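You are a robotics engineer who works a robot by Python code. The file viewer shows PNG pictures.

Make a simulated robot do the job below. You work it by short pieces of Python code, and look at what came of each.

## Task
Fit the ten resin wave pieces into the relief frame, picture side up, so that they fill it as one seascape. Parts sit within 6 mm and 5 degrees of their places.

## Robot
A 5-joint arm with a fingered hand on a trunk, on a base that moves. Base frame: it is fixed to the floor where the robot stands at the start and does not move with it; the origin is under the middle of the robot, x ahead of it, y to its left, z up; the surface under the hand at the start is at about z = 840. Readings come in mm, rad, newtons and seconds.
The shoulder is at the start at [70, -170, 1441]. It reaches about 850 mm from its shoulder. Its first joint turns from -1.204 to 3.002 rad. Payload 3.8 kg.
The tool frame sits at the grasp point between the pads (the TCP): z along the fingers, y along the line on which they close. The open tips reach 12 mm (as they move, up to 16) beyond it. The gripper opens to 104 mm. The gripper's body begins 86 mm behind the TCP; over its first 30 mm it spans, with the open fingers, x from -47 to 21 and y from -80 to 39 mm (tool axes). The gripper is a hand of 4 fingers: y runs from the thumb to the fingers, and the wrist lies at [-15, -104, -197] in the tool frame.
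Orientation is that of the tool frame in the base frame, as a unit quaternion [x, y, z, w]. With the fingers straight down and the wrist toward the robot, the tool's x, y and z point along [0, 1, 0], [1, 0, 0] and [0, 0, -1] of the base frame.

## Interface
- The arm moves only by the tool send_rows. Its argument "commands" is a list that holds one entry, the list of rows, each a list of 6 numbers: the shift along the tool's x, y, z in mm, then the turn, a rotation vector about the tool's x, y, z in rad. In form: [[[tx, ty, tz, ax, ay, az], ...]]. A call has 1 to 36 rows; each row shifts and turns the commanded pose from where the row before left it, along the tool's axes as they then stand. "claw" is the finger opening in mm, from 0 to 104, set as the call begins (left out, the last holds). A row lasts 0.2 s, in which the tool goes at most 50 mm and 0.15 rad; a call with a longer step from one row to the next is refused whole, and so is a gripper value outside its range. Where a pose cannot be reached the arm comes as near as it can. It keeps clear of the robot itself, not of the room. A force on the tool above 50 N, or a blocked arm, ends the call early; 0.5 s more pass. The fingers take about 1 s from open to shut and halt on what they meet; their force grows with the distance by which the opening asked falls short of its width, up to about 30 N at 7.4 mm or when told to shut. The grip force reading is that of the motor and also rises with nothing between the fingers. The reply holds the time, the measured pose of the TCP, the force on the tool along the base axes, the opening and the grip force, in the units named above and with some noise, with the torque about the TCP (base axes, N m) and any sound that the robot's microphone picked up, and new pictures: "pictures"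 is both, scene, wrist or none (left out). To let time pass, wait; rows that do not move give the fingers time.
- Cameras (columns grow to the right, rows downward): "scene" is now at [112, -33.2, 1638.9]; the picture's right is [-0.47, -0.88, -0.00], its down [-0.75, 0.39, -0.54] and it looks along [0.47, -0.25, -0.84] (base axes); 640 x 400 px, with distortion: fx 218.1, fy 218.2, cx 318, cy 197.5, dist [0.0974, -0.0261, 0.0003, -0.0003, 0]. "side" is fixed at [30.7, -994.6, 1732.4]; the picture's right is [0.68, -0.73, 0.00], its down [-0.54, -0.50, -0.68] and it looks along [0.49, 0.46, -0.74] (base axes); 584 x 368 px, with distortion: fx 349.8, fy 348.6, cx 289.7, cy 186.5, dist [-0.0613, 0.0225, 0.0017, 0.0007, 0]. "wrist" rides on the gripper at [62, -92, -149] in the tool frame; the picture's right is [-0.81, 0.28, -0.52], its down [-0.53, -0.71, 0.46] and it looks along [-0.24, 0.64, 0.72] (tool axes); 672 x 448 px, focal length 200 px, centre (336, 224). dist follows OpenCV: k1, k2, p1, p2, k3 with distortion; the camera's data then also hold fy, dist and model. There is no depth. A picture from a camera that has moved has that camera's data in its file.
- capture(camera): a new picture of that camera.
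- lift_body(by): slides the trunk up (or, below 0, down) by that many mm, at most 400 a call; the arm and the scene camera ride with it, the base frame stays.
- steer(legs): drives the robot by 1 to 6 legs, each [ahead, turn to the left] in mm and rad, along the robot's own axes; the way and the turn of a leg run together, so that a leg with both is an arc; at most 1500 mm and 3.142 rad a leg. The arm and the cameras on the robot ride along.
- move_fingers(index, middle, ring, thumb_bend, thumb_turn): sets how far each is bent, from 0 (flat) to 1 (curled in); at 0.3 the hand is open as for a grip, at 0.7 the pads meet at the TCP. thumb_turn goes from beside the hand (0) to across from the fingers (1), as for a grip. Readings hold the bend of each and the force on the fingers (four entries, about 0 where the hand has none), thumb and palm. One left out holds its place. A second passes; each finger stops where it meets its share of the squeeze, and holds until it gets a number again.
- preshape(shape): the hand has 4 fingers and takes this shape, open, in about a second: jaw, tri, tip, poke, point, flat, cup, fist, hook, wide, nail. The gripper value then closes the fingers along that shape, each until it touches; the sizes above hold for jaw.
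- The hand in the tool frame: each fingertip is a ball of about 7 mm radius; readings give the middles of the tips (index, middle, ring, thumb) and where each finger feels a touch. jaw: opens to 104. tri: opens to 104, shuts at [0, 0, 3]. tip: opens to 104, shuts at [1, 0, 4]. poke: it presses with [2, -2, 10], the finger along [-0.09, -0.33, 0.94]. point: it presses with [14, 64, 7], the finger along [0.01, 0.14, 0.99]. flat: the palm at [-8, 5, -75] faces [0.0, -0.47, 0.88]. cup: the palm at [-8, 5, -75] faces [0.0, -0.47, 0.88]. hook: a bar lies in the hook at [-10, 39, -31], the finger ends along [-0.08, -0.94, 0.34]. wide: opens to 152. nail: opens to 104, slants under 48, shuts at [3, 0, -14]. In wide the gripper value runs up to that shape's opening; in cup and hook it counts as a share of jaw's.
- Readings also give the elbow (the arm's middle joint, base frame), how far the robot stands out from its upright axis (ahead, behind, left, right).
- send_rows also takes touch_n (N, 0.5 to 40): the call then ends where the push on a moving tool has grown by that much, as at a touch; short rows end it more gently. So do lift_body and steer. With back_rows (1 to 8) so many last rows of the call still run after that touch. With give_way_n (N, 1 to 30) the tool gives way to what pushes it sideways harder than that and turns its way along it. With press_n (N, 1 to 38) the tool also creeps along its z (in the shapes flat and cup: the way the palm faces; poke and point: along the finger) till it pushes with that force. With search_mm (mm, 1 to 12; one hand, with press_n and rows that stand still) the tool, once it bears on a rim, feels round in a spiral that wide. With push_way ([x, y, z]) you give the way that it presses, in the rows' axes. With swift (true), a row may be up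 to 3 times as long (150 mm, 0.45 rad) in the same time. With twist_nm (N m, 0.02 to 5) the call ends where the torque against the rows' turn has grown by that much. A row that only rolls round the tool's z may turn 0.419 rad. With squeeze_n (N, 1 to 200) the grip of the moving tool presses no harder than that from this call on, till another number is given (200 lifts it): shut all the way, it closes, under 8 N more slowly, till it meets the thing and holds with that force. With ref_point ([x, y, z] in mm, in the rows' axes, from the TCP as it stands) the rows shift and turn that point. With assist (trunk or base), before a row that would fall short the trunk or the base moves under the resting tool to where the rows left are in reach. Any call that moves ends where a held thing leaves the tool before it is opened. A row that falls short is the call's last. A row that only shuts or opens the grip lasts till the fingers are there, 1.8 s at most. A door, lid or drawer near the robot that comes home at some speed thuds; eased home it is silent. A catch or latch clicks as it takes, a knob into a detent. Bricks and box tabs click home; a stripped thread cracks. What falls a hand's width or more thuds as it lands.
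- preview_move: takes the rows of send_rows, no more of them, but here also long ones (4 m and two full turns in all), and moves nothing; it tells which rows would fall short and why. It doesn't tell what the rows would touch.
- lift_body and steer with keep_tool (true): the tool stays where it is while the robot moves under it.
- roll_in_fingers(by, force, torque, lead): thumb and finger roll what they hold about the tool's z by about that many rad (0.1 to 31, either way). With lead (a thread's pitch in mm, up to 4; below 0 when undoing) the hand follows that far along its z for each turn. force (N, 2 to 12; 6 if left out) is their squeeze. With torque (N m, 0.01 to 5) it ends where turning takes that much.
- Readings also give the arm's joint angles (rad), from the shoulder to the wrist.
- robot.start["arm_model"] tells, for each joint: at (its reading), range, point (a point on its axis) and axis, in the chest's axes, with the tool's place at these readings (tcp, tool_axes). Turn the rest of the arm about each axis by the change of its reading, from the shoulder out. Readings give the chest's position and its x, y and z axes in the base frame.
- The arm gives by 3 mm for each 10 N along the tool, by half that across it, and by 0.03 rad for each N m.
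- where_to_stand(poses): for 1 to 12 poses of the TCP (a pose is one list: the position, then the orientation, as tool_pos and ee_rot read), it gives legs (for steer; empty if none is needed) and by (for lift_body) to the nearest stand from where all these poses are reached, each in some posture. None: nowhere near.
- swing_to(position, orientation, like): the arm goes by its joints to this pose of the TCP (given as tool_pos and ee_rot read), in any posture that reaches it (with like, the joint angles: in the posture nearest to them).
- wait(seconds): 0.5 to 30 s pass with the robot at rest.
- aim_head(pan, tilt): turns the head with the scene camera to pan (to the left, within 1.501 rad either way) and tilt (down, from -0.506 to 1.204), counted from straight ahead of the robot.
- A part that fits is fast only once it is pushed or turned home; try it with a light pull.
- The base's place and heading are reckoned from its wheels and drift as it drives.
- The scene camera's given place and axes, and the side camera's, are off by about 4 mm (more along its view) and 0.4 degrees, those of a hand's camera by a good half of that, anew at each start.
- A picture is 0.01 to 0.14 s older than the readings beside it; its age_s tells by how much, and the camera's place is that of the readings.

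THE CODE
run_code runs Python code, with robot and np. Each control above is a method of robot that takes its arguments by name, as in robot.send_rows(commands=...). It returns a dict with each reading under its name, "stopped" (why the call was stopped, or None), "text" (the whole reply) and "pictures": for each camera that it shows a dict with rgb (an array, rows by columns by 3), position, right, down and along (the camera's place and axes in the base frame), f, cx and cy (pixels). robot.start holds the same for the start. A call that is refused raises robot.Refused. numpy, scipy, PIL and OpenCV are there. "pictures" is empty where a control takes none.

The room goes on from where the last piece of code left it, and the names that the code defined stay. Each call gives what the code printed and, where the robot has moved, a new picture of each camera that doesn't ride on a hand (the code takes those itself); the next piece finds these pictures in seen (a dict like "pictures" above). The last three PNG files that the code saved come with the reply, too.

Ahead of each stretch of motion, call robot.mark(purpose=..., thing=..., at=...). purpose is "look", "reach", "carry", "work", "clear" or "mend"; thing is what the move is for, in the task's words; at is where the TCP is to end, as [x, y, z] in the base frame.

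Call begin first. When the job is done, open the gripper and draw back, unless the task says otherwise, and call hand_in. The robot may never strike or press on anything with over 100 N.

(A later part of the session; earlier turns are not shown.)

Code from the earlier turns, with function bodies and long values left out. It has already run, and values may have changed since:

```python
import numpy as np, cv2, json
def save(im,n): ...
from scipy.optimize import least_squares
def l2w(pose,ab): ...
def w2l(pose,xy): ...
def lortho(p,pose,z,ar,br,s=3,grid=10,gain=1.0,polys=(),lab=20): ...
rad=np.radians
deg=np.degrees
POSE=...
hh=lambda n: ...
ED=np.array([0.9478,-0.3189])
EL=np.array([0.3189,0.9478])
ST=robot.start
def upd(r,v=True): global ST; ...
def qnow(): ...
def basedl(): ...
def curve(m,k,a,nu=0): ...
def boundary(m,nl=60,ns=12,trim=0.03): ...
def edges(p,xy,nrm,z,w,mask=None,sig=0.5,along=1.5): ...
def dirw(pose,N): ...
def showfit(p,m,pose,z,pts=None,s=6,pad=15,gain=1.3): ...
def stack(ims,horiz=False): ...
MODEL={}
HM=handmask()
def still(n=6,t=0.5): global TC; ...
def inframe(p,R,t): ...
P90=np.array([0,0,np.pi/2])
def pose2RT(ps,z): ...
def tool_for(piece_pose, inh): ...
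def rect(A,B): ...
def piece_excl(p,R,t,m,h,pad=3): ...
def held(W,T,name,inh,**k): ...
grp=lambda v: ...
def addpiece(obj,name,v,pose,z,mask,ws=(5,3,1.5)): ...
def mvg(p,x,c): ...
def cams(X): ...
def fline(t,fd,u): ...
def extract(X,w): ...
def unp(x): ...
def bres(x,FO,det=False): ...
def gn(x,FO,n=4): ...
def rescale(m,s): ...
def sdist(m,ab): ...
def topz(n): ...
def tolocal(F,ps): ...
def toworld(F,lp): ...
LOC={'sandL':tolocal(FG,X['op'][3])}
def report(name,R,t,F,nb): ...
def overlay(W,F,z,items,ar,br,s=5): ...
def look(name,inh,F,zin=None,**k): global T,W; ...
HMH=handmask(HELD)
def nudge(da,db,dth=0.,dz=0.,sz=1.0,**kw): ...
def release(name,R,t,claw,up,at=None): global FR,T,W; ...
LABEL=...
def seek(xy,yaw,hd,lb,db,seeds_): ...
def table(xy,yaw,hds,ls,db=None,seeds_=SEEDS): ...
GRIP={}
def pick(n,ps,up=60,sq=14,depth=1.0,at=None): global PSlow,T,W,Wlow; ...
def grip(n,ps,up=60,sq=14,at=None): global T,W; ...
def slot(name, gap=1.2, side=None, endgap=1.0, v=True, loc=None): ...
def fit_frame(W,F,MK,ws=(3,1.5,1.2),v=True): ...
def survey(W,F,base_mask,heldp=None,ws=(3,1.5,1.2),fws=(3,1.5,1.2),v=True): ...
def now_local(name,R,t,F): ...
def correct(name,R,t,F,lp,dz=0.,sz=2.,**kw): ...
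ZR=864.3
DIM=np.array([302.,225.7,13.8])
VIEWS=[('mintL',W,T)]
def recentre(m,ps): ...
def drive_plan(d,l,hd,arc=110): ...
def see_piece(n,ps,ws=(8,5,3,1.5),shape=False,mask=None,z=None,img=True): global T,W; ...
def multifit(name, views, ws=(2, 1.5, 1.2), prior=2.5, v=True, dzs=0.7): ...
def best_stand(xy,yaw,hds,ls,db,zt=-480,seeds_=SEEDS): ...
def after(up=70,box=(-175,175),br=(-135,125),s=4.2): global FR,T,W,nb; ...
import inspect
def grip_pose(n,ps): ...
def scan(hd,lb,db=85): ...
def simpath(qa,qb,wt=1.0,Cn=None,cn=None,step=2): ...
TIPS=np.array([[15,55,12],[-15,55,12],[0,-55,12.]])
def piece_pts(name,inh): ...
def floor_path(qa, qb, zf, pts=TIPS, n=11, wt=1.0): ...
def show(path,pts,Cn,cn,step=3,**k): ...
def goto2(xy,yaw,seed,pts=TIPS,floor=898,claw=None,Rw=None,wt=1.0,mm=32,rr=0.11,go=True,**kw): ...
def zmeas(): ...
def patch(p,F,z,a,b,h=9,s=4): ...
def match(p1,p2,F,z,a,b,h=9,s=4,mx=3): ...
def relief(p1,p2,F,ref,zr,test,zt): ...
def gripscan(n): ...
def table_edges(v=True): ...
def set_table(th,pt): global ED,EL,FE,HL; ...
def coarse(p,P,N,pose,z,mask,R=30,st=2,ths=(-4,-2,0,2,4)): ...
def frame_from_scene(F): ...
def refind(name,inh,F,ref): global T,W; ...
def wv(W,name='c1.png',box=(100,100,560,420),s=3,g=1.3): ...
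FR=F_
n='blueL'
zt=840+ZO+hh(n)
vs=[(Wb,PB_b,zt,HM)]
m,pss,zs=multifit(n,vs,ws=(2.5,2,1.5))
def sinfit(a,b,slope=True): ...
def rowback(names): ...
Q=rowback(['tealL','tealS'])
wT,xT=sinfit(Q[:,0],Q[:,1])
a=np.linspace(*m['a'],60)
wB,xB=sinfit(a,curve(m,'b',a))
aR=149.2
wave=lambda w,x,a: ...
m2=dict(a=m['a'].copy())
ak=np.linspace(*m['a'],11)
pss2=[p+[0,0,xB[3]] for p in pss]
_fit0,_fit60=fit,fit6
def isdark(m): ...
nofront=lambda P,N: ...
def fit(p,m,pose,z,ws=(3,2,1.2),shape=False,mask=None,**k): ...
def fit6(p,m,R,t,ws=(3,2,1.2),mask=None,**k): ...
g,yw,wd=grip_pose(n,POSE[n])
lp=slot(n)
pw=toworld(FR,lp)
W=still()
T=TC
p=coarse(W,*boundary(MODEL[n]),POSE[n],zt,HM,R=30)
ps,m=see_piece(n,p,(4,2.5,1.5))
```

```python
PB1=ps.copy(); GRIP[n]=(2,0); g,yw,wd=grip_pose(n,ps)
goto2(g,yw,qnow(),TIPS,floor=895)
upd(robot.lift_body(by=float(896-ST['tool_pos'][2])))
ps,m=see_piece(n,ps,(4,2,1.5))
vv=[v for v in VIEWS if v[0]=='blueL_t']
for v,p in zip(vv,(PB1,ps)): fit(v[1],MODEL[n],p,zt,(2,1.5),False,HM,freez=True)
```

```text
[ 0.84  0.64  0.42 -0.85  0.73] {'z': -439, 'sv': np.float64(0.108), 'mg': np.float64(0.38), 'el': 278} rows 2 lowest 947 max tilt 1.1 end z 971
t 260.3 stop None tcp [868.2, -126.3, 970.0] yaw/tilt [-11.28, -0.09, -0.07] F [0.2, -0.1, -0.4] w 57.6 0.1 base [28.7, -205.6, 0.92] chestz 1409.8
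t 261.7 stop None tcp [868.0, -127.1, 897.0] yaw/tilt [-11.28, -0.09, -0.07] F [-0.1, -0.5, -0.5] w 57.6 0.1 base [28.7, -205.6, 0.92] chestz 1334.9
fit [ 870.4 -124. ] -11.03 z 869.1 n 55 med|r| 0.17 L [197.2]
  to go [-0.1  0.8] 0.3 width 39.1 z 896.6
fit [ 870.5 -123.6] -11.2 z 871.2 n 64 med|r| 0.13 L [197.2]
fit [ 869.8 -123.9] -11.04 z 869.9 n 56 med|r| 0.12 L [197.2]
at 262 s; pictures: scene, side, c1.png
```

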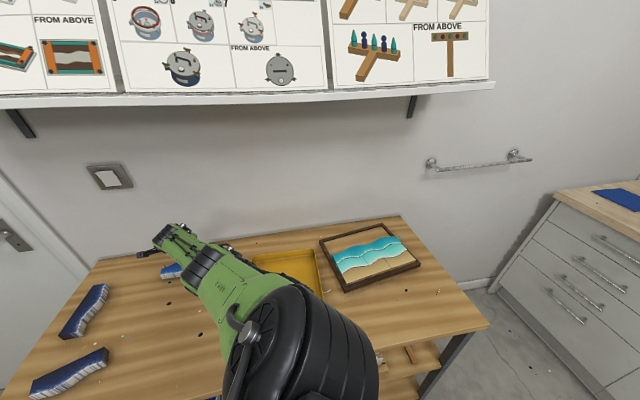

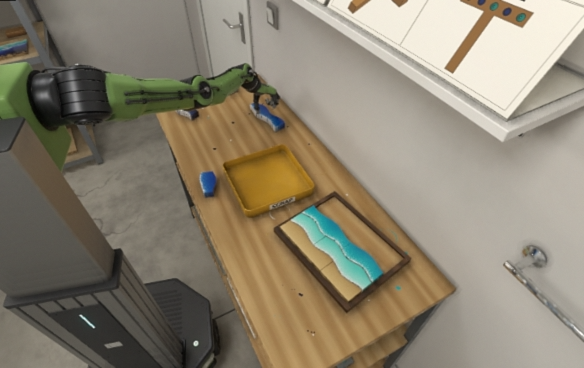

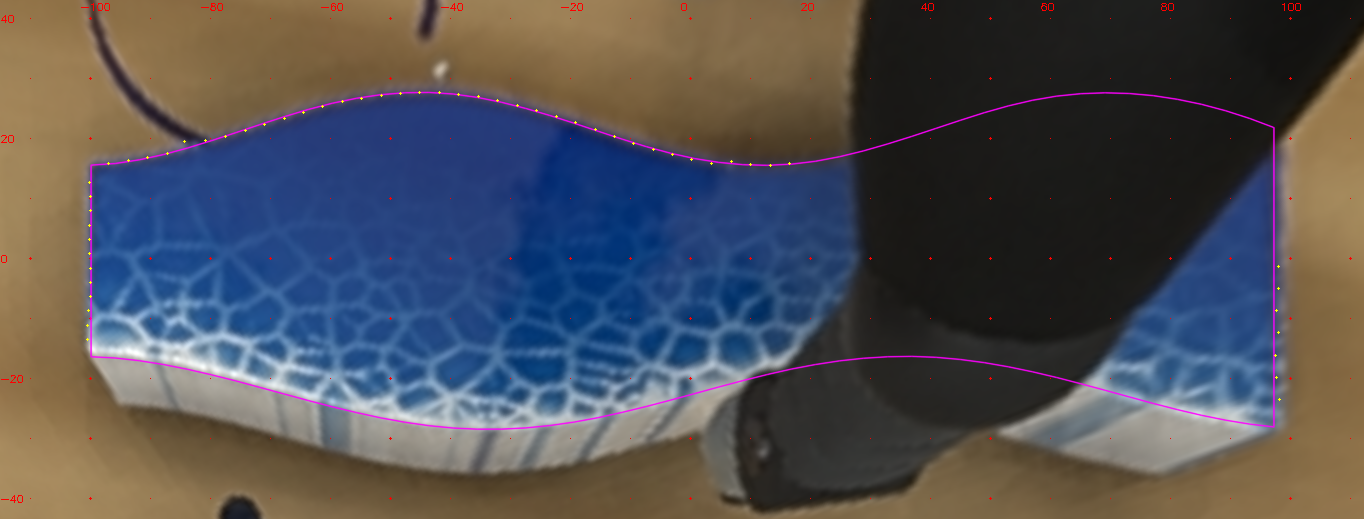

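```python
MODEL[n]['a']=MODEL[n]['a']+[-0.2,0.5]
INH=pick(n,ps,up=75,depth=0.5)
_fit60(W,MODEL[n],T[1]@INH[0],T[1]@INH[1]+T[0],(1.2,1.0),HMH,tilt=0.03)
FS=frame_from_scene(FR); print(FS,FR)
```

```text
t 263.3 stop None tcp [868.5, -124.9, 867.5] yaw/tilt [-11.28, 0.0, 0.0] F [-0.3, 0.9, 0.4] w 57.6 0.2 base [28.7, -205.6, 0.92] chestz 1307.3
fit [ 871.2 -124.6] -11.01 z 869.1 n 48 med|r| 0.23 L [197.9]
  to go [0.3 0.3] 0.2 width 39.1 z 867.1
t 265.5 stop None tcp [868.5, -126.3, 865.9] yaw/tilt [-11.28, 0.09, 0.07] F [-0.2, -1.0, 0.6] w 34.9 13.9 base [28.7, -205.6, 0.92] chestz 1307.3
tips [[9.0, 25.5, 4.3], [-9.2, 22.4, 4.4], [-25.1, -7.1, -59.5], [-0.4, -26.4, 3.2]] bend [0.56, 0.58, 0.98, 0.56, 1.0] ff [6.3, 5.1, 0.1, 0.1, 10.9, 0.0]
fit [ 869.5 -123.4] -11.03 z 869.8 n 49 med|r| 0.16 L [197.9]
  inh [ 3.3  0.7 -2.8]
t 267.4 stop None tcp [869.7, -126.0, 940.4] yaw/tilt [-11.45, -0.25, -0.06] F [-0.3, 0.5, -1.3] w 34.0 14.1 base [28.7, -205.6, 0.92] chestz 1380.0
fit6 [ 869.1 -122.7  944. ] th -10.64 tilt a,b [-0.33 -0.52] n 47 med 0.09
  inh [ 2.8  0.4 -3.2] F [-0.1, -0.6, -3.0]
tips [[9.5, 25.0, 4.0], [-9.2, 22.4, 4.4], [-24.7, -3.1, -66.4], [-0.4, -26.4, 3.2]] bend [0.56, 0.58, 1.0, 0.56, 1.0] ff [6.6, 6.1, 0.0, 0.1, 12.7, 0.1]
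fit6 [ 870.4 -122.3  943.3] th -10.78 tilt a,b [ 0.44 -1.12] n 79 med 0.12
coarse 9.1 [ -7 -19] -1
[ 533.018 -720.498   -0.227] [ 550.143 -731.302   -0.21 ]
at 268 s; pictures: scene, side, c1.png, c2.png
```

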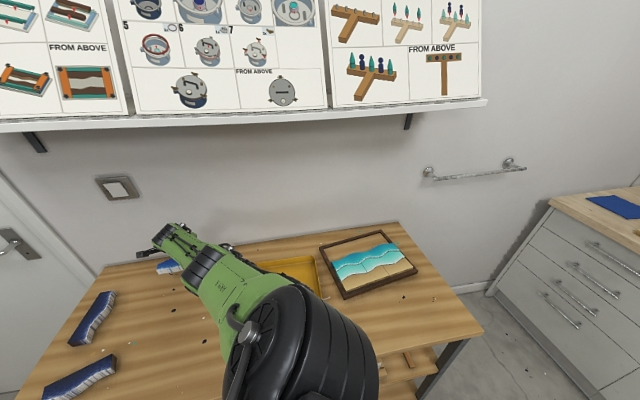

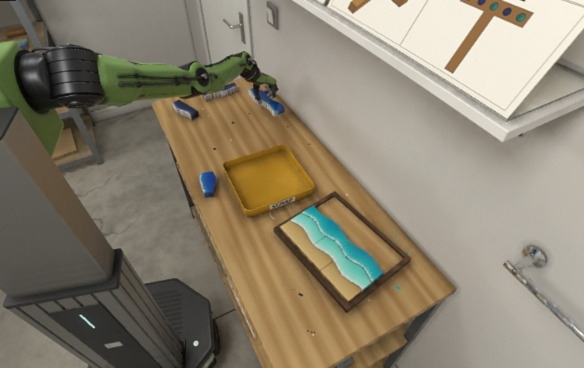

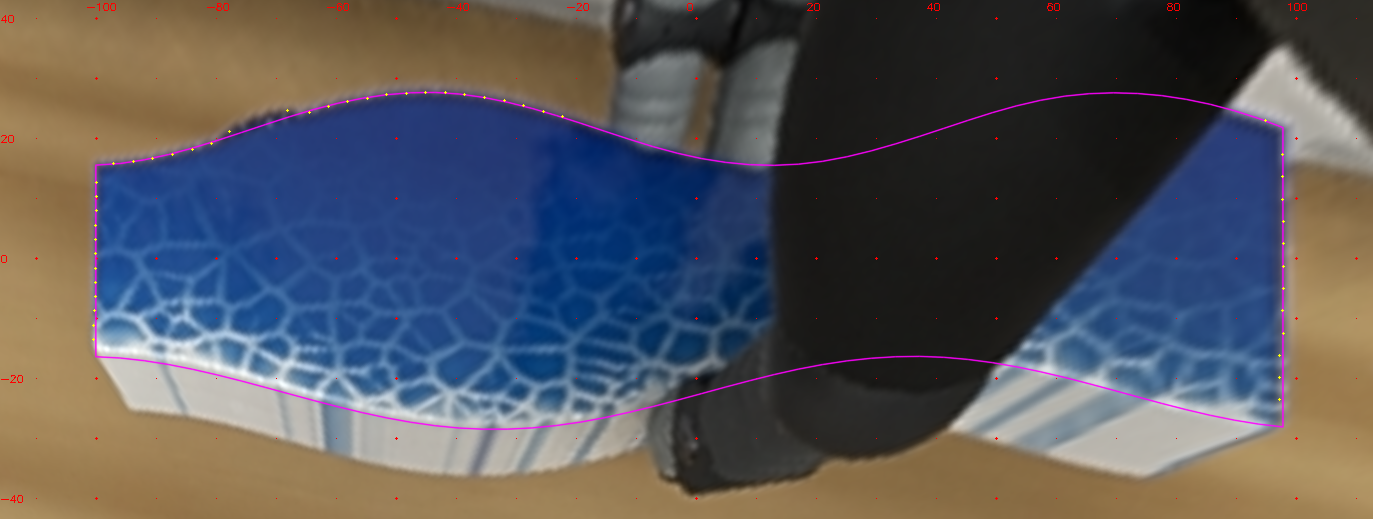

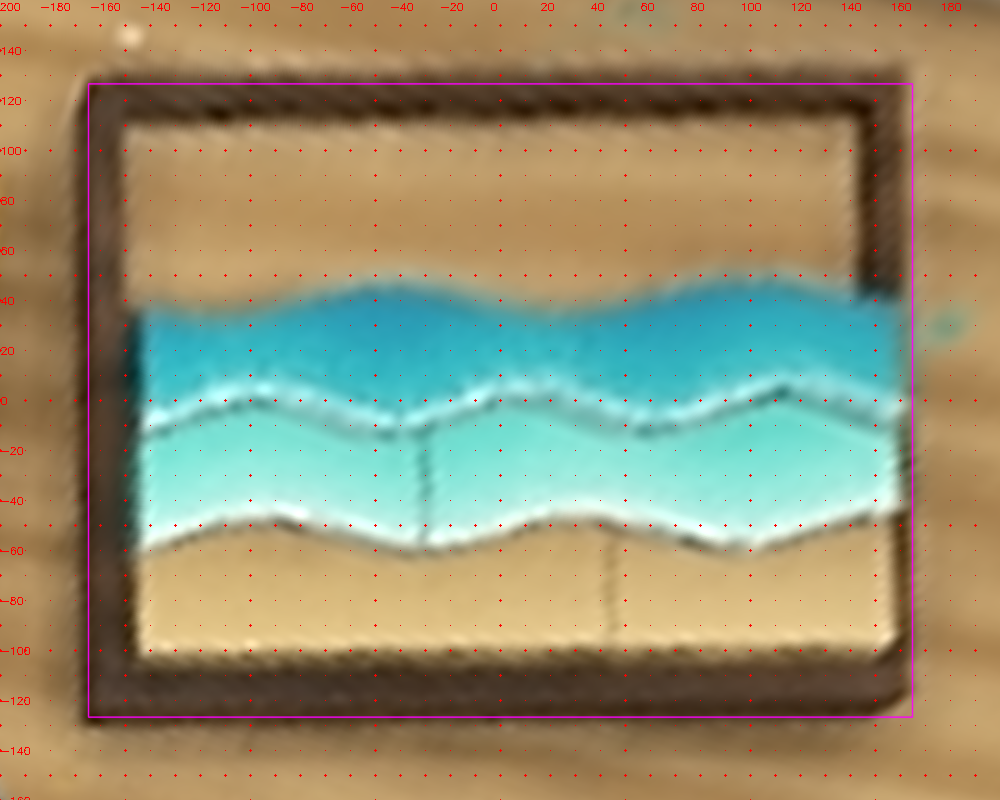

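```python
FR=FR+np.r_[-8,-5,rad(-0.6)]; lp=slot(n,gap=1.3); xy,Rw=tool_for(toworld(FR,lp),INH); ty=np.arctan2(Rw[1,1],Rw[0,1])
hd,lb,qs,k=best_stand(xy,ty,[56],range(-990,-880,5),FE-346,zt=-455)
robot.mark(purpose='carry',thing=LABEL[n],at=[float(xy[0]),float(xy[1]),893.])
upd(robot.steer(legs=drive_plan(FE-346,lb,hd))); print(basedl())
INH,R_,t_,FR,nb=refind(n,INH,FR,['tealL','tealS']); print(now_local(n,R_,t_,FR))
save(overlay(W,FR,topz('tealL'),[(k,nb[k]) for k in ('tealL','tealS')],(-175,175),(-135,125),4),'c1.png')
```

```text
slot [52.2 47.9] 0.18 front [2.3 1.8 1.9 2.  1.3 1.3 1.5 1.4] wall [0.9 1.1] mate None back 37.1
stand (56, -940, array([ 0.676,  0.639,  0.627, -0.966,  0.883]), {'z': -457, 'sv': np.float64(0.119), 'mg': np.float64(0.59), 'el': 263})
legs [[-110.0, 0.333], [-540.171, 0.0], [-110.0, -0.278]] max d 108
t 273.8 stop None tcp [596.5, -792.1, 940.2] yaw/tilt [-7.54, -0.16, 0.01] F [-0.1, -0.9, -2.9] w 34.0 13.5 base [-236.0, -931.2, 0.989] chestz 1379.3
[ 105.06 -954.88   56.67]
fit6 [ 596.1 -790.6  943.9] th -7.12 tilt a,b [-0.71  0.78] n 49 med 0.11
coarse 13.9 [-2  0] 0
frame [ 542.3 -738.4] -12.37 {'Lo': (28, 0.17), 'Ro': (26, 0.3), 'Bo': (14, 0.0)}
   sandL [-59.4 -88.1] -0.69 ends [-152.6   34.3] n 41 moved [-2.9  0.5] -0.56
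   sandS [ 94.6 -86.2] 0.42 ends [ 38.7 150.5] n 0 moved [-0.  0.] 0.0
   mintL [ 54.3 -43.6] 0.7 ends [-39.1 147.2] n 99 moved [-3.2  1. ] -0.05
   mintS [-96.1 -42.6] -1.06 ends [-152.3  -39.4] n 95 moved [-2.8  0.5] 0.66
   tealL [-63.8   1. ] -0.95 ends [-151.6   23.6] n 132 moved [-2.7  0.3] -0.59
   tealS [82.9  0.8] 0.24 ends [ 22.2 146.1] n 144 moved [-2.7 -1.2] -0.7
[39.31  63.905  0.092]
at 274 s; pictures: scene, side, c1.png
```

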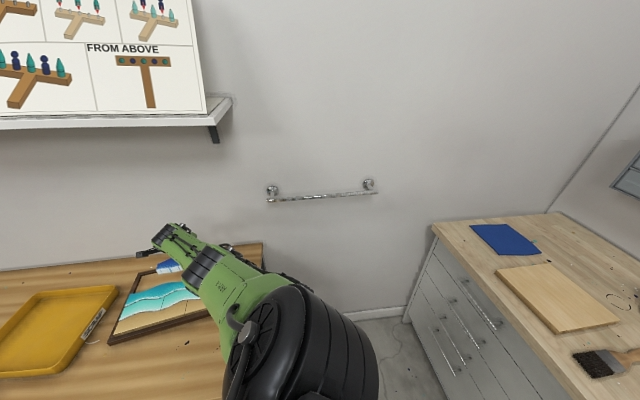

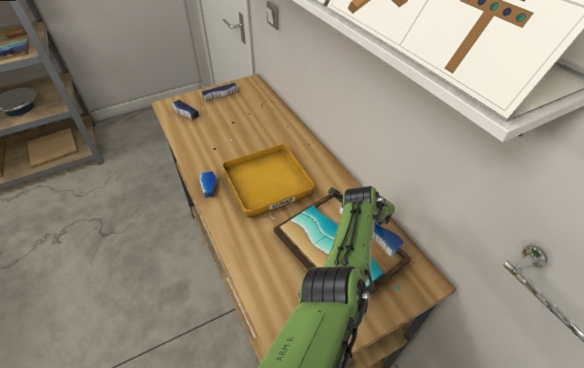

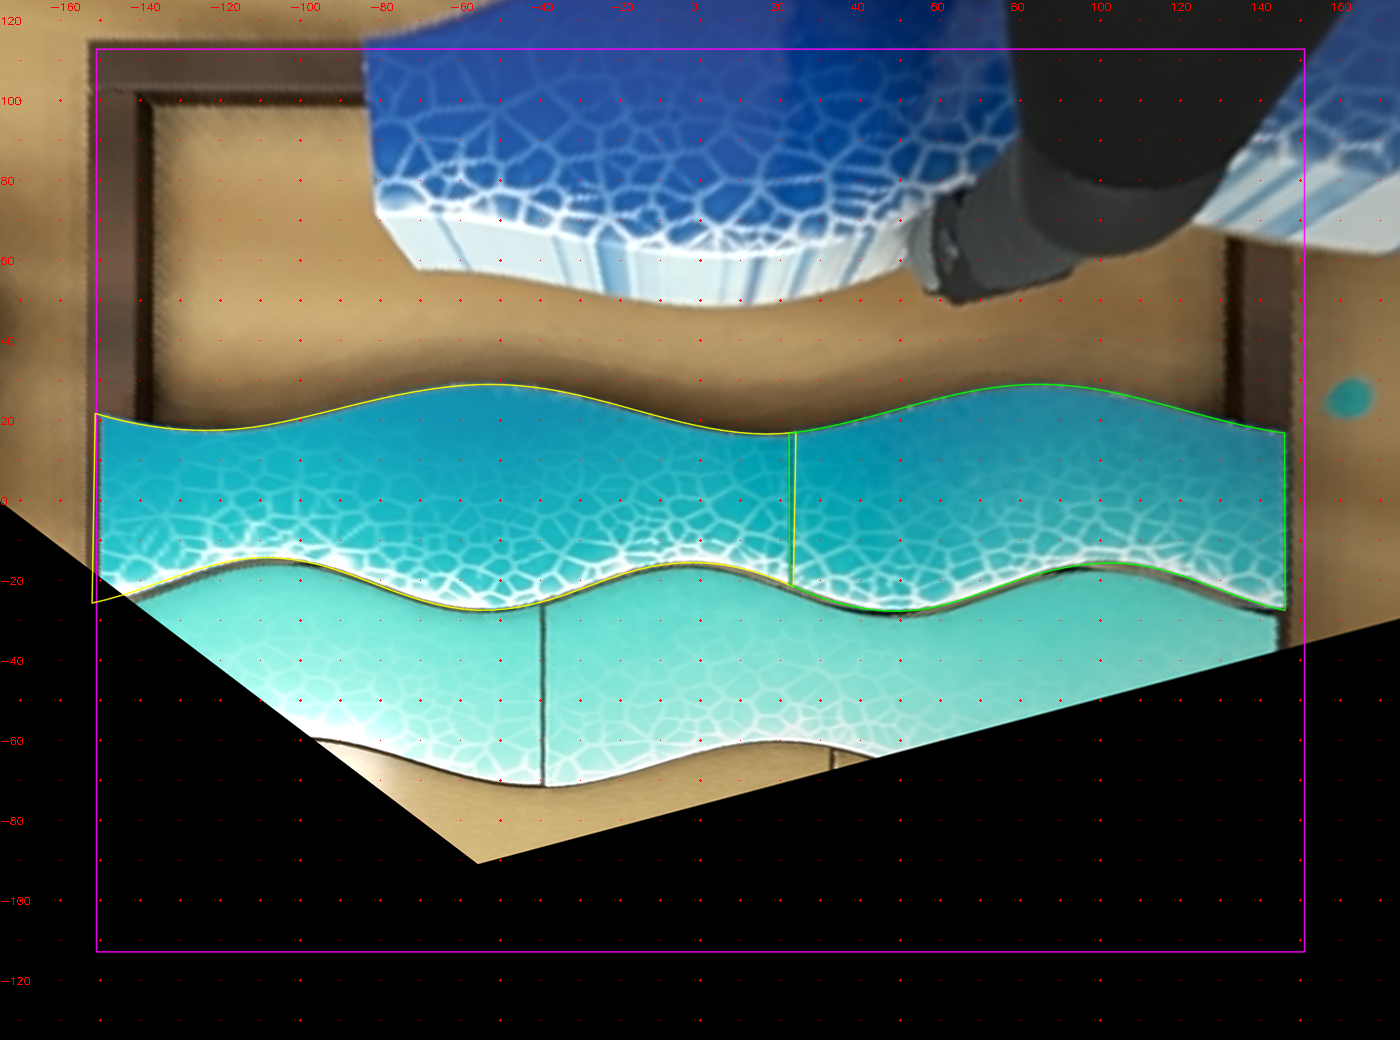

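```python
hw,hb=DIM[0]/2,DIM[1]/2
a=lortho(W,FR,ZR,(-180,-110),(0,140),6,gain=1.8,polys=[rect(hw,hb),rect(hw+DIM[2],hb+DIM[2])]); b=lortho(W,FR,ZR,(110,180),(0,140),6,gain=1.8,polys=[rect(hw,hb),rect(hw+DIM[2],hb+DIM[2])])
save(stack([a,b],True),'c1.png')
```

```text
at 274 s; pictures: c1.png
```

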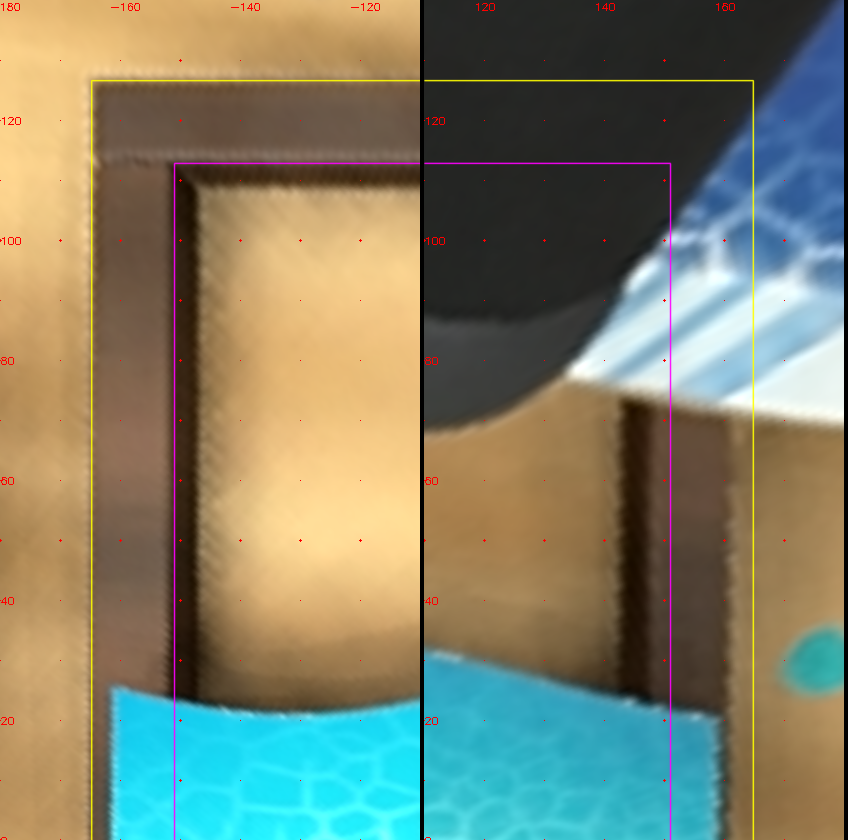

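```python
def anchor(W,F,MK,names,ws=(4,2,1.2),dz=0.,v=True):
    F=np.array(F,float); u=np.linspace(-0.02,1.02,70); fd=[DIM[0],DIM[1],DIM[2],ZR,855.2,840]; c0=DIM[:2]/2; c=W['position']; L={k:LOC[k].copy() for k in names}
    for w in ws:
        Wz=dict(W,position=c+[0,0,dz]); obs=[]; cl=w2l(F,c); M2=MK.copy()
        for k,lp in LOC.items(): M2=np.maximum(M2,cv2.erode(piece_excl(Wz,*pose2RT(toworld(F,lp),topz(k)),MODEL[k],topz(k)-ZR,0),np.ones((3,3),np.uint8)))
        for t in ('Lo','Ro','Fo','Bo'):
            if (t=='Lo' and cl[0]<-165) or (t=='Fo' and cl[1]<-c0[1]-DIM[2]): continue
            P,n_,z=fline(t,fd,u); P=P-c0; N=np.tile(n_,(70,1)).astype(float); E,ok,g=edges(Wz,l2w(F,P),dirw(F,N),z,w,M2,sig=0.6)
            if ok.sum()>3: obs.append((t,E[ok],P[ok],N[ok],(0.4+(np.linalg.norm(P-cl,axis=1)/220)**2)[ok],z))
        for k in names:
            P,N=boundary(MODEL[k]); ps=toworld(F,L[k]); E,ok,g=edges(Wz,l2w(ps,P),dirw(ps,N),topz(k),w,MK)
            if k[:4] in('blue','navy') and w>1.3: ok&=nofront(P,N)
            ok&=~((np.abs(N[:,0])>0.99)&(np.abs(w2l(F,E)[:,0])<140))|(sum(j[:4]==k[:4] for j in LOC)<2)
            obs.append((k,E[ok],P[ok],N[ok],(0.25+(np.linalg.norm(E-c[:2],axis=1)/250)**2)[ok],topz(k)))
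        def res(x,o):
            t,E,P,N,sg,z=o; F2=F+x[:3]*[1,1,.01]; E2=c[:2]+(E-c[:2])*(c[2]+dz+x[3]-z)/(c[2]+dz-z)
            ps=F2 if t not in L else toworld(F2,L[t]+x[4+3*names.index(t):7+3*names.index(t)]*[1,1,.01]); return np.sum((w2l(ps,E2)-P)*N,1)
        def rs(x): return np.concatenate([res(x,o)/o[4] for o in obs]+[x[:3]/10,[(dz+x[3])/3]]+[((L[k]-LOC[k])*[1,1,100]+x[4+3*i:7+3*i])/0.8 for i,k in enumerate(names)])
        s=least_squares(rs,np.zeros(4+3*len(names)),loss='soft_l1'); info={o[0]:(len(o[1]),round(float(np.median(res(s.x,o))),2)) for o in obs if len(o[1])}
        F=F+s.x[:3]*[1,1,.01]; dz+=s.x[3]
        for i,k in enumerate(names): L[k]=L[k]+s.x[4+3*i:7+3*i]*[1,1,.01]
    if v:
        print('frame',F[:2].round(1),round(deg(F[2]),2),'dz',round(dz,1),info)
        for k in names: print('  ',k,L[k][:2].round(1),round(deg(L[k][2]),2),'ends',(L[k][0]+MODEL[k]['a']).round(1),'moved',(L[k]-LOC[k])[:2].round(1),round(deg(L[k][2]-LOC[k][2]),2))
    return F,dz,L
DZ=0.
def look2(name,inh,F,names,new=True,ws=(3,1.8,1.2)):
    global W,T,DZ,WZ
    if new: W=still(); T=TC
    inh,R,t,E=held(W,T,name,inh,tilt=0.02); MK=np.maximum(HMH,piece_excl(W,R,t,MODEL[name],hh(name)-1,2))
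    F,DZ,L=anchor(W,F,MK,names,ws,DZ); t=t+[0,0,DZ]; WZ=dict(W,position=W['position']+[0,0,DZ]); nb={k:toworld(F,L[k]) for k in L}
    cur=now_local(name,R,t,F); print('  inh',inh[1].round(1),'true tcp z',round(T[0][2]+DZ,1),'F',ST['ft_force'],'now',cur[:2].round(1),round(deg(cur[2]),2),'ends',(cur[0]+MODEL[name]['a']).round(1)); report(name,R,t,F,nb)
    return inh,R,t,F,L
INH,R_,t_,FR,L=look2(n,INH,np.r_[l2w(FR,[-2,0]),FR[2]],['tealL','tealS'],new=False,ws=(4,2,1.2))
for v in VIEWS:
    if v[0] is None and abs(v[2][0][1]+816)<5: anchor(v[1],np.r_[550.1,-731.3,rad(-12.02)],HM,['tealL','tealS'])
```

```text
fit6 [ 596.2 -790.6  943.9] th -7.14 tilt a,b [-0.68  0.73] n 49 med 0.1
frame [ 543. -736.] -12.99 dz 2.3 {'Lo': (39, -0.05), 'Ro': (19, -0.17), 'Bo': (14, 0.01), 'tealL': (127, -0.01), 'tealS': (132, 0.13)}
   tealL [-61.6   0.6] -0.35 ends [-149.4   25.8] moved [-0.5 -0.2] 0.01
   tealS [86.8  1.9] 0.89 ends [ 26.  149.9] moved [ 1.2 -0.1] -0.05
  inh [ 2.9 -0.6 -4. ] true tcp z 942.2 F [0.1, 0.4, -2.6] now [41.1 64.2] 5.85 ends [-59.  138.8]
   top  front [ 9.2  9.2 14.7 19.4 21.8 21.5 25.4] right [ 9.6 14.7] z [947.2 944.7]
   bot  front [ 9.5  9.4 15.  19.7 22.1 21.7 25.7] right [10.  15.1] z [922.2 919.7]
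frame [ 550.2 -731.2] -12.04 dz -0.3 {'Lo': (31, -0.38), 'Ro': (29, -0.12), 'Fo': (33, 0.04), 'Bo': (49, 0.39), 'tealL': (132, -0.02), 'tealS': (90, 0.06)}
   tealL [-61.1   0.6] -0.35 ends [-148.9   26.3] moved [ 0.  -0.2] 0.0
   tealS [86.7  1.9] 0.78 ends [ 26.  149.9] moved [ 1.1 -0.1] -0.16
at 274 s; pictures: none, as the robot has not moved
```

```python
LOC['tealS']=(L['tealS']+np.r_[86.7,1.9,rad(0.78)])/2; LOC['tealL']=np.r_[-61.35,0.6,rad(-0.35)]
lp=slot(n,gap=1.3,endgap=1.3); xy,Rw=tool_for(toworld(FR,lp),INH)
goto2(xy,0,qnow(),piece_pts(n,INH),floor=895,Rw=Rw,rr=0.09)
upd(robot.lift_body(by=float(907-DZ-ST['tool_pos'][2])))
INH,R_,t_,FR,L=look2(n,INH,FR,['tealL','tealS']); print(lp); wv(W)
```

```text
slot [51.9 47.7] 0.36 front [2.  1.6 1.7 2.  1.5 1.5 1.4 1.3] wall [1.2 1.4] mate None back 37.1
[ 0.68  0.64  0.7  -1.04  0.89] {'z': -437, 'sv': np.float64(0.123), 'mg': np.float64(0.66), 'el': 245} rows 3 lowest 915 max tilt 0.2 end z 940
t 275.2 stop None tcp [578.1, -798.3, 940.3] yaw/tilt [-13.07, 0.09, 0.07] F [-0.6, 0.1, -2.1] w 34.0 14.1 base [-236.0, -931.1, 0.989] chestz 1379.3
t 276.3 stop None tcp [577.4, -798.4, 904.2] yaw/tilt [-12.82, 0.25, 0.05] F [0.3, -0.4, -2.6] w 33.7 14.3 base [-236.0, -931.1, 0.989] chestz 1346.8
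fit6 [ 581.4 -795.7  907.2] th -11.77 tilt a,b [ 0.64 -0.08] n 48 med 0.12
frame [ 544.2 -735.4] -12.81 dz 0.3 {'Lo': (27, -0.02), 'Ro': (7, -0.03), 'Bo': (43, 0.02), 'tealL': (87, 0.01), 'tealS': (72, 0.02)}
   tealL [-61.9   0.4] -0.4 ends [-149.7   25.5] moved [-0.5 -0.2] -0.05
   tealS [86.6  1.4] 0.79 ends [ 25.9 149.7] moved [-0.1 -0.5] -0.04
  inh [ 3.7  2.7 -2.1] true tcp z 905.3 F [-0.7, 0.6, -2.6] now [50.7 49.6] 1.05 ends [-49.5 148.4]
   top  front [3.  2.7 3.8 4.2 4.4 4.2 5.1] right [2.3 3.2] z [906.4 908.6]
   bot  front [3.  2.7 3.8 4.1 4.3 4.3 5.1] right [2.  2.9] z [881.4 883.6]
[51.944 47.675  0.006]
at 277 s; pictures: scene, side, c1.png
```

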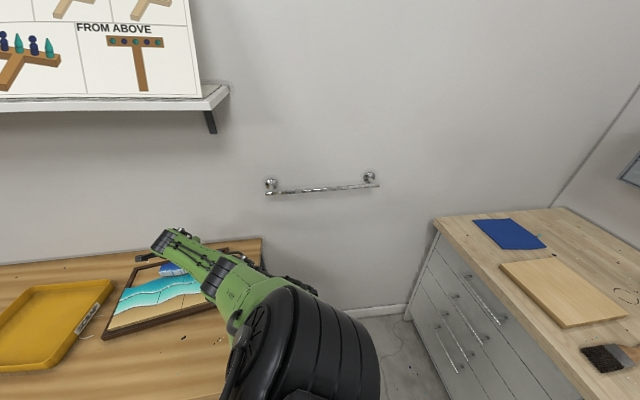

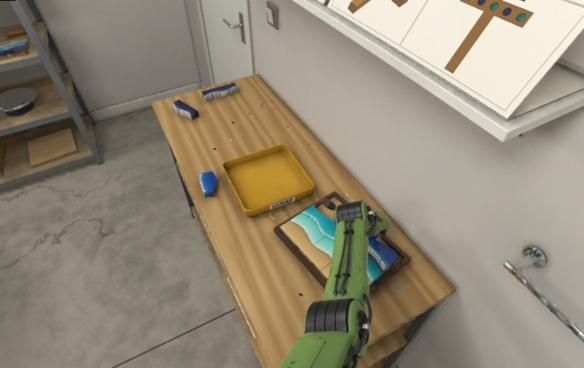

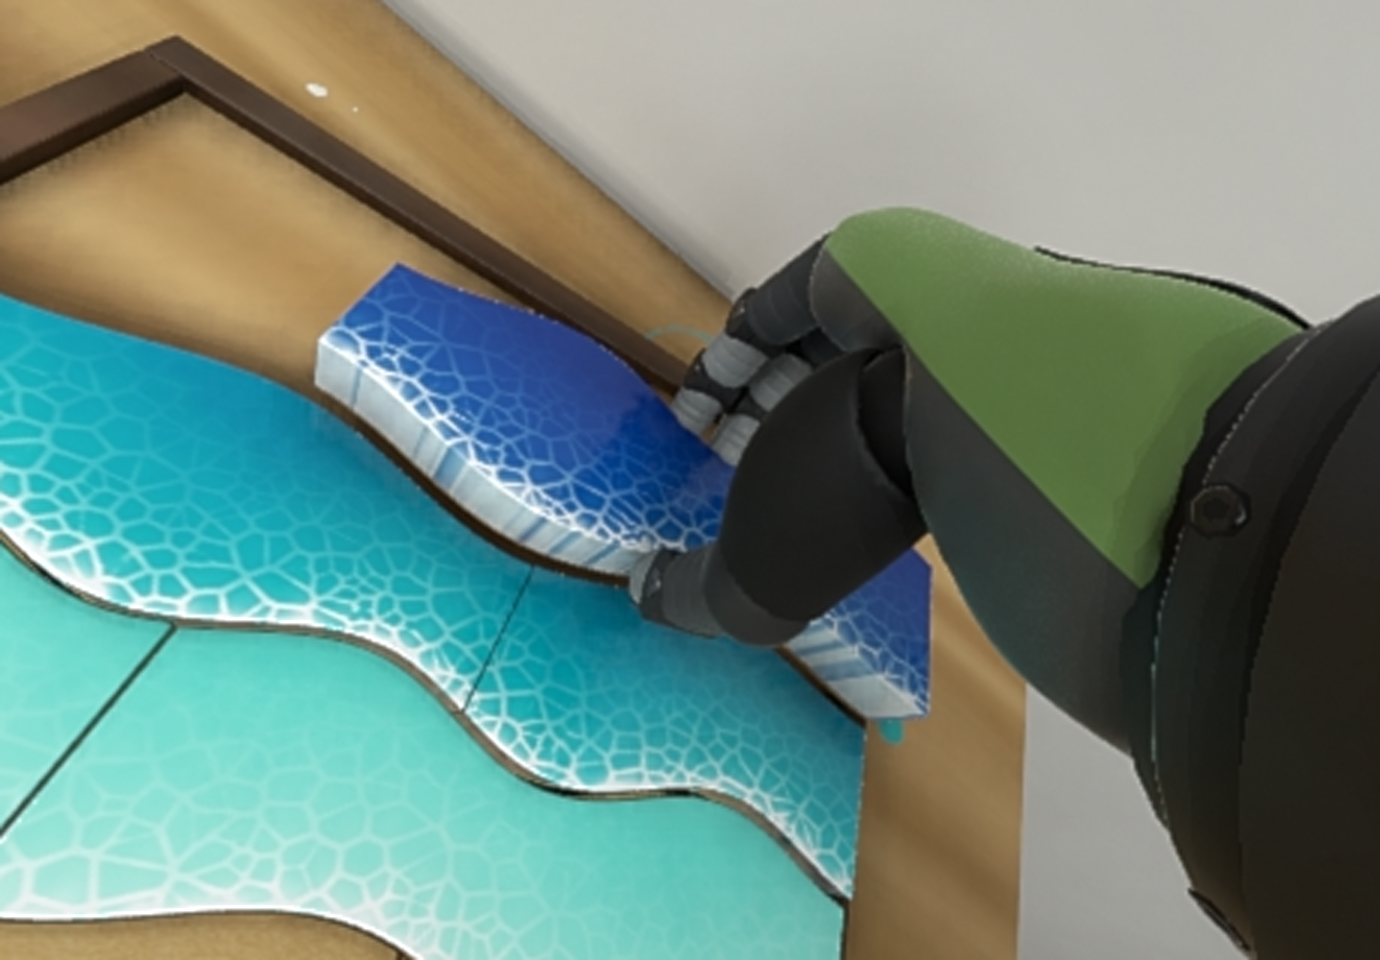

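```python
def look2(name,inh,F,names,new=True,ws=(3,1.8,1.2),zin=None,tilt=0.012):
    global W,T,DZ,WZ
    if new: W=still(); T=TC
    if zin is not None:
        cam=T[1].T@(W['position']-T[0]); inh=(inh[0],cam+(inh[1]-cam)*(zin-cam[2])/(inh[1][2]-cam[2]))
    inh,R,t,E=held(W,T,name,inh,tilt=tilt,zs=2 if zin is None else 0.4); MK=np.maximum(HMH,piece_excl(W,R,t,MODEL[name],hh(name)-1,2))
    F,DZ,L=anchor(W,F,MK,names,ws,DZ); t=t+[0,0,DZ]; WZ=dict(W,position=W['position']+[0,0,DZ]); nb={k:toworld(F,L[k]) for k in L}
    cur=now_local(name,R,t,F); print('  inh',inh[1].round(1),'true tcp z',round(T[0][2]+DZ,1),'F',ST['ft_force'],'now',cur[:2].round(1),round(deg(cur[2]),2),'ends',(cur[0]+MODEL[name]['a']).round(1)); report(name,R,t,F,nb)
    return inh,R,t,F,L
upd(robot.lift_body(by=float(893.3-DZ-zmeas()),touch_n=3))
INH,R_,t_,FR,L=look2(n,INH,FR,['tealL','tealS'],zin=-3.0); wv(W)
save(showfit(inframe(WZ,R_,t_),MODEL[n],P90,0),'c2.png')
```

```text
t 278.1 stop None tcp [576.9, -798.9, 892.5] yaw/tilt [-13.07, 0.0, 0.0] F [0.3, 1.4, -2.9] w 33.7 13.7 base [-236.0, -931.1, 0.989] chestz 1334.6
fit6 [ 578.7 -796.1  896.2] th -12.19 tilt a,b [-0.18 -0.03] n 49 med 0.11
frame [ 544.  -735.7] -12.75 dz 0.5 {'Lo': (27, -0.02), 'Bo': (43, 0.02), 'tealL': (84, -0.01), 'tealS': (72, 0.04)}
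   tealL [-62.    0.4] -0.43 ends [-149.8   25.4] moved [-0.6 -0.2] -0.08
   tealS [86.6  1.3] 0.76 ends [ 25.9 149.8] moved [-0.1 -0.6] -0.08
  inh [ 3.   0.4 -3. ] true tcp z 893.8 F [-0.2, -0.2, -2.9] now [51.2 47.2] 0.56 ends [-48.9 148.9]
   top  front [1.4 1.  1.7 1.8 1.7 1.6 2.1] right [1.8 2.3] z [897.1 896.4]
   bot  front [1.4 1.  1.7 1.8 1.7 1.5 2. ] right [1.9 2.4] z [872.1 871.4]
at 279 s; pictures: scene, side, c1.png, c2.png
```

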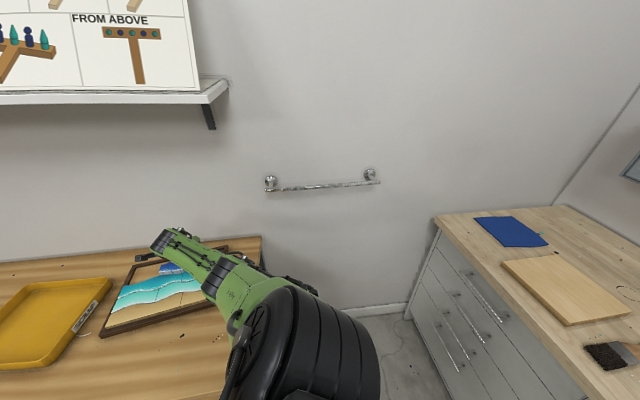

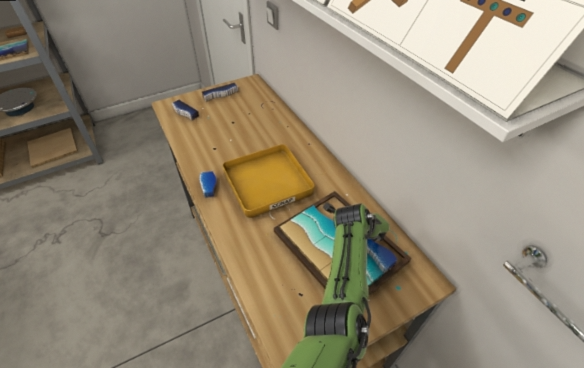

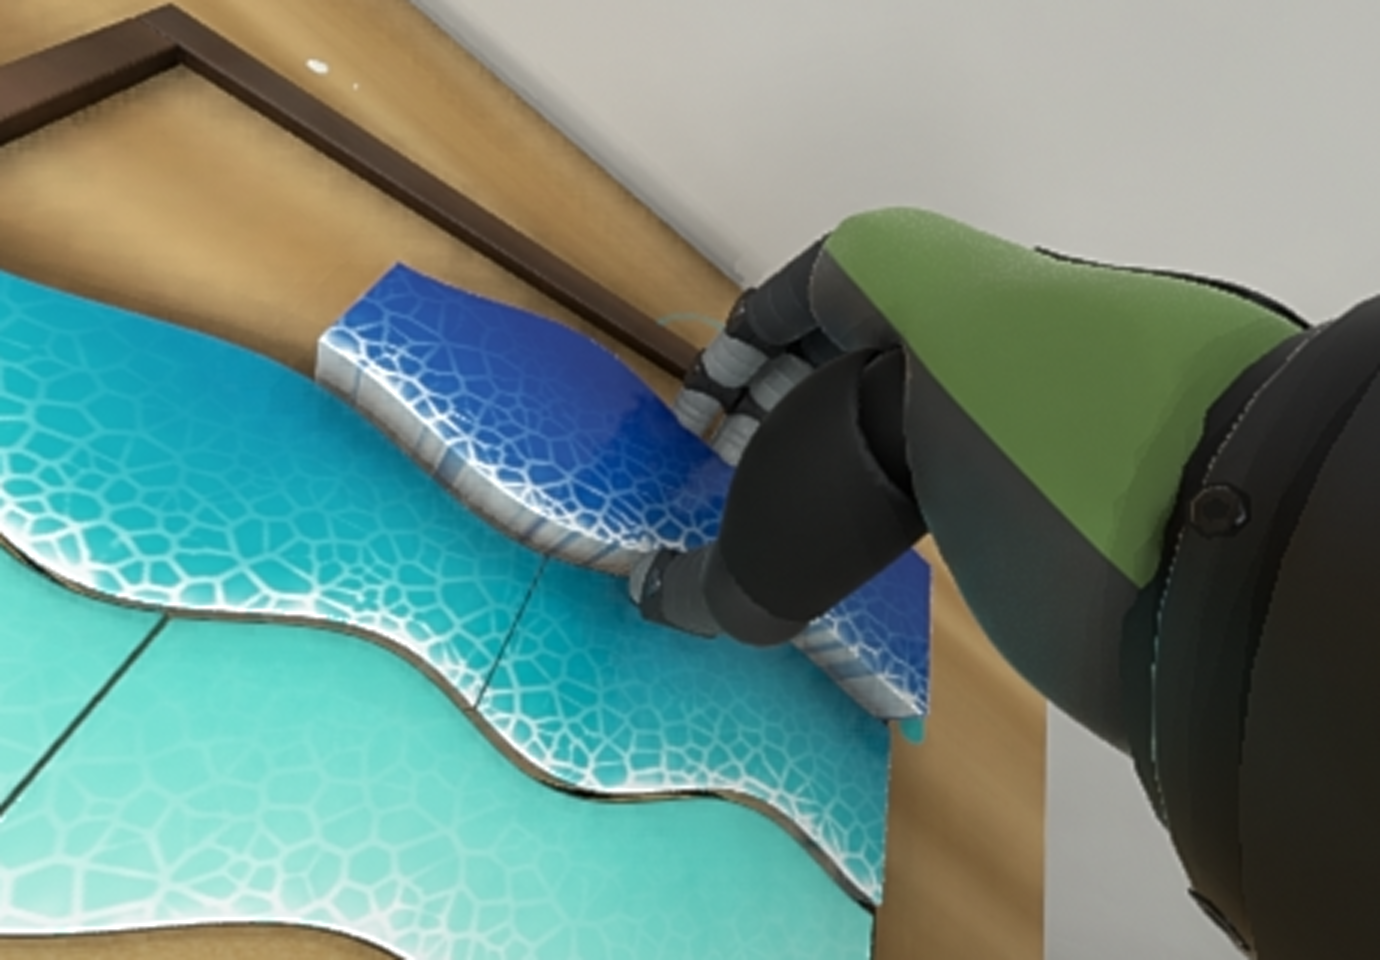

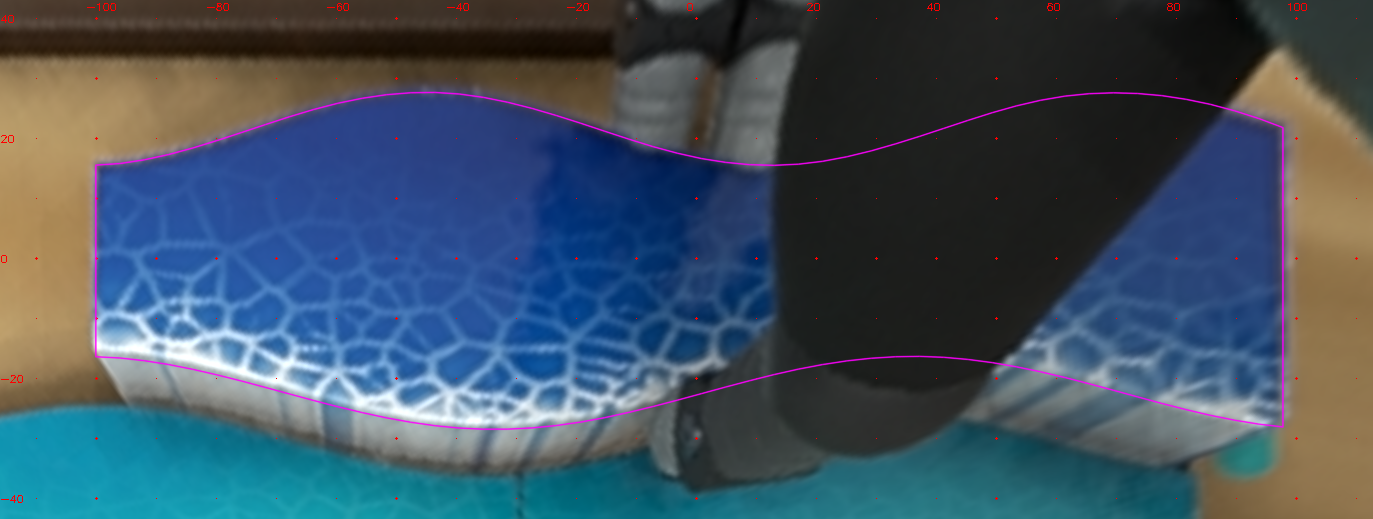

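```python
nudge(0.6,-2.3,-0.35,0,sz=0.2,touch_n=5)
INH,R_,t_,FR,L=look2(n,INH,FR,['tealL','tealS'],zin=-3.0)
```

```text
fine dz -0.0 tilt [-0.01  0.01] xy err [ 0. -0.]
t 279.4 stop None tcp [574.6, -799.4, 893.2] yaw/tilt [-13.4, 0.16, -0.02] F [0.1, -0.1, -2.5] w 34.2 13.8 base [-236.0, -931.1, 0.989] chestz 1334.6
fit6 [ 575.5 -794.1  895.5] th -12.98 tilt a,b [0.06 0.24] n 49 med 0.12
frame [ 543.5 -734.4] -12.73 dz 1.1 {'Lo': (27, 0.01), 'Bo': (43, 0.03), 'tealL': (85, -0.0), 'tealS': (62, -0.02)}
   tealL [-62.1   0.2] -0.46 ends [-150.    25.3] moved [-0.8 -0.4] -0.11
   tealS [87.2  0.7] 0.59 ends [ 26.5 150.4] moved [ 0.5 -1.2] -0.25
  inh [ 3.4  0.4 -3. ] true tcp z 893.6 F [1.4, 0.0, -2.2] now [51.2 44.5] -0.25 ends [-48.9 148.9]
   top  front [ 0.2 -0.5 -0.4 -0.2 -0.9 -1.6 -1.4] right [2.2 2. ] z [896.5 896.6]
   bot  front [ 0.3 -0.4 -0.3 -0.1 -0.8 -1.5 -1.3] right [2.2 2. ] z [871.5 871.6]
at 280 s; pictures: scene, side
```

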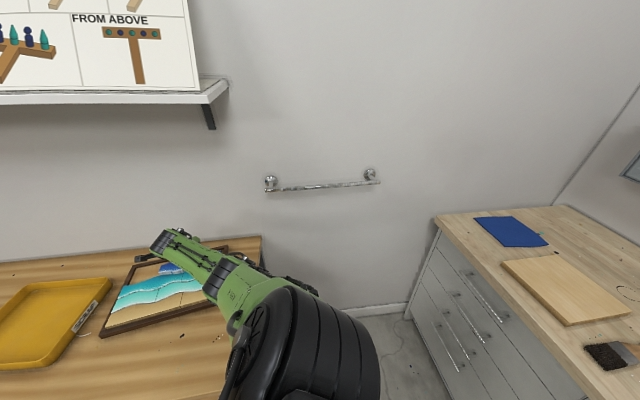

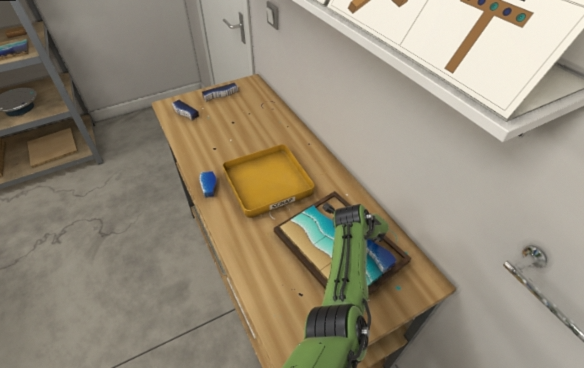

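```python
for k in L: LOC[k]=L[k]
R2,t2=release(n,R_,t_,claw=54,up=70); Wrel=W
def after2(names,up=70):
    global W,T,FR,DZ,WZ
    upd(robot.lift_body(by=up)); W=still(); T=TC; VIEWS.append((None,W,T))
    FR,DZ,L=anchor(W,FR,HM,names,(4,2,1.2),DZ); WZ=dict(W,position=W['position']+[0,0,DZ])
    for k in L: LOC[k]=L[k]
    z=max(topz(k) for k in L); save(overlay(WZ,FR,z,[(k,toworld(FR,L[k])) for k in L if topz(k)==z],(-175,175),(-135,125),4.2),'c2.png')
wv(W)
assert t2[2]+DZ<topz(n)+3.5
after2(['tealL','tealS','blueL'])
relief(Wrel,W,FR,[(-80,-8),(-65,-10),(-50,-12),(-20,-8),(0,-3),(10,-2),(40,-8),(58,-12),(75,-8),(100,-4),(130,-10),(-30,3)],881.1,[(-38,42),(-20,38),(0,32),(0,45),(20,30),(20,42),(35,35),(135,35),(120,35)],884.1)
```

```text
t 281.3 stop None tcp [575.2, -798.2, 892.7] yaw/tilt [-13.4, 0.16, -0.02] F [0.0, -0.7, 0.1] w 53.9 0.0 base [-236.0, -931.1, 0.989] chestz 1332.5
fit6 [ 575.  -794.4  884.9] th -12.4 tilt a,b [-0.97  0.81] n 53 med 0.08
  top should be 884.1
t 283.2 stop None tcp [574.9, -800.1, 962.6] yaw/tilt [-13.49, 0.0, 0.0] F [0.5, -0.2, 0.2] w 53.9 0.0 base [-236.0, -931.1, 0.989] chestz 1401.5
frame [ 543.8 -735.3] -13.0 dz -0.7 {'Lo': (38, -0.58), 'Ro': (33, -0.61), 'Bo': (53, -0.14), 'tealL': (129, 0.19), 'tealS': (78, 0.1), 'blueL': (97, 0.12)}
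   tealL [-61.1   0.6] -0.05 ends [-148.9   26.3] moved [1.1 0.4] 0.41
   tealS [86.7  0.9] -0.17 ends [ 26.  149.9] moved [-0.5  0.2] -0.76
   blueL [49.1 46.1] -0.02 ends [-51.  146.8] moved [-2.5  2.1] -0.35
ref n 12 rms 0.06
[-38.  42.] dz 0.0 cross -0.03 sens 0.19 ncc 0.91
[-20.  38.] dz 0.9 cross 0.03 sens 0.17 ncc 0.88
[ 0. 32.] dz 0.2 cross 0.12 sens 0.15 ncc 0.88
[ 0. 45.] dz -0.0 cross -0.0 sens 0.18 ncc 0.87
[20. 30.] dz 0.1 cross -0.07 sens 0.16 ncc 0.88
[20. 42.] dz -0.3 cross -0.02 sens 0.18 ncc 0.68
[35. 35.] dz -0.0 cross 0.08 sens 0.18 ncc 0.91
[135.  35.] dz 0.3 cross -0.24 sens 0.31 ncc 0.79
at 284 s; pictures: scene, side, c1.png, c2.png
```

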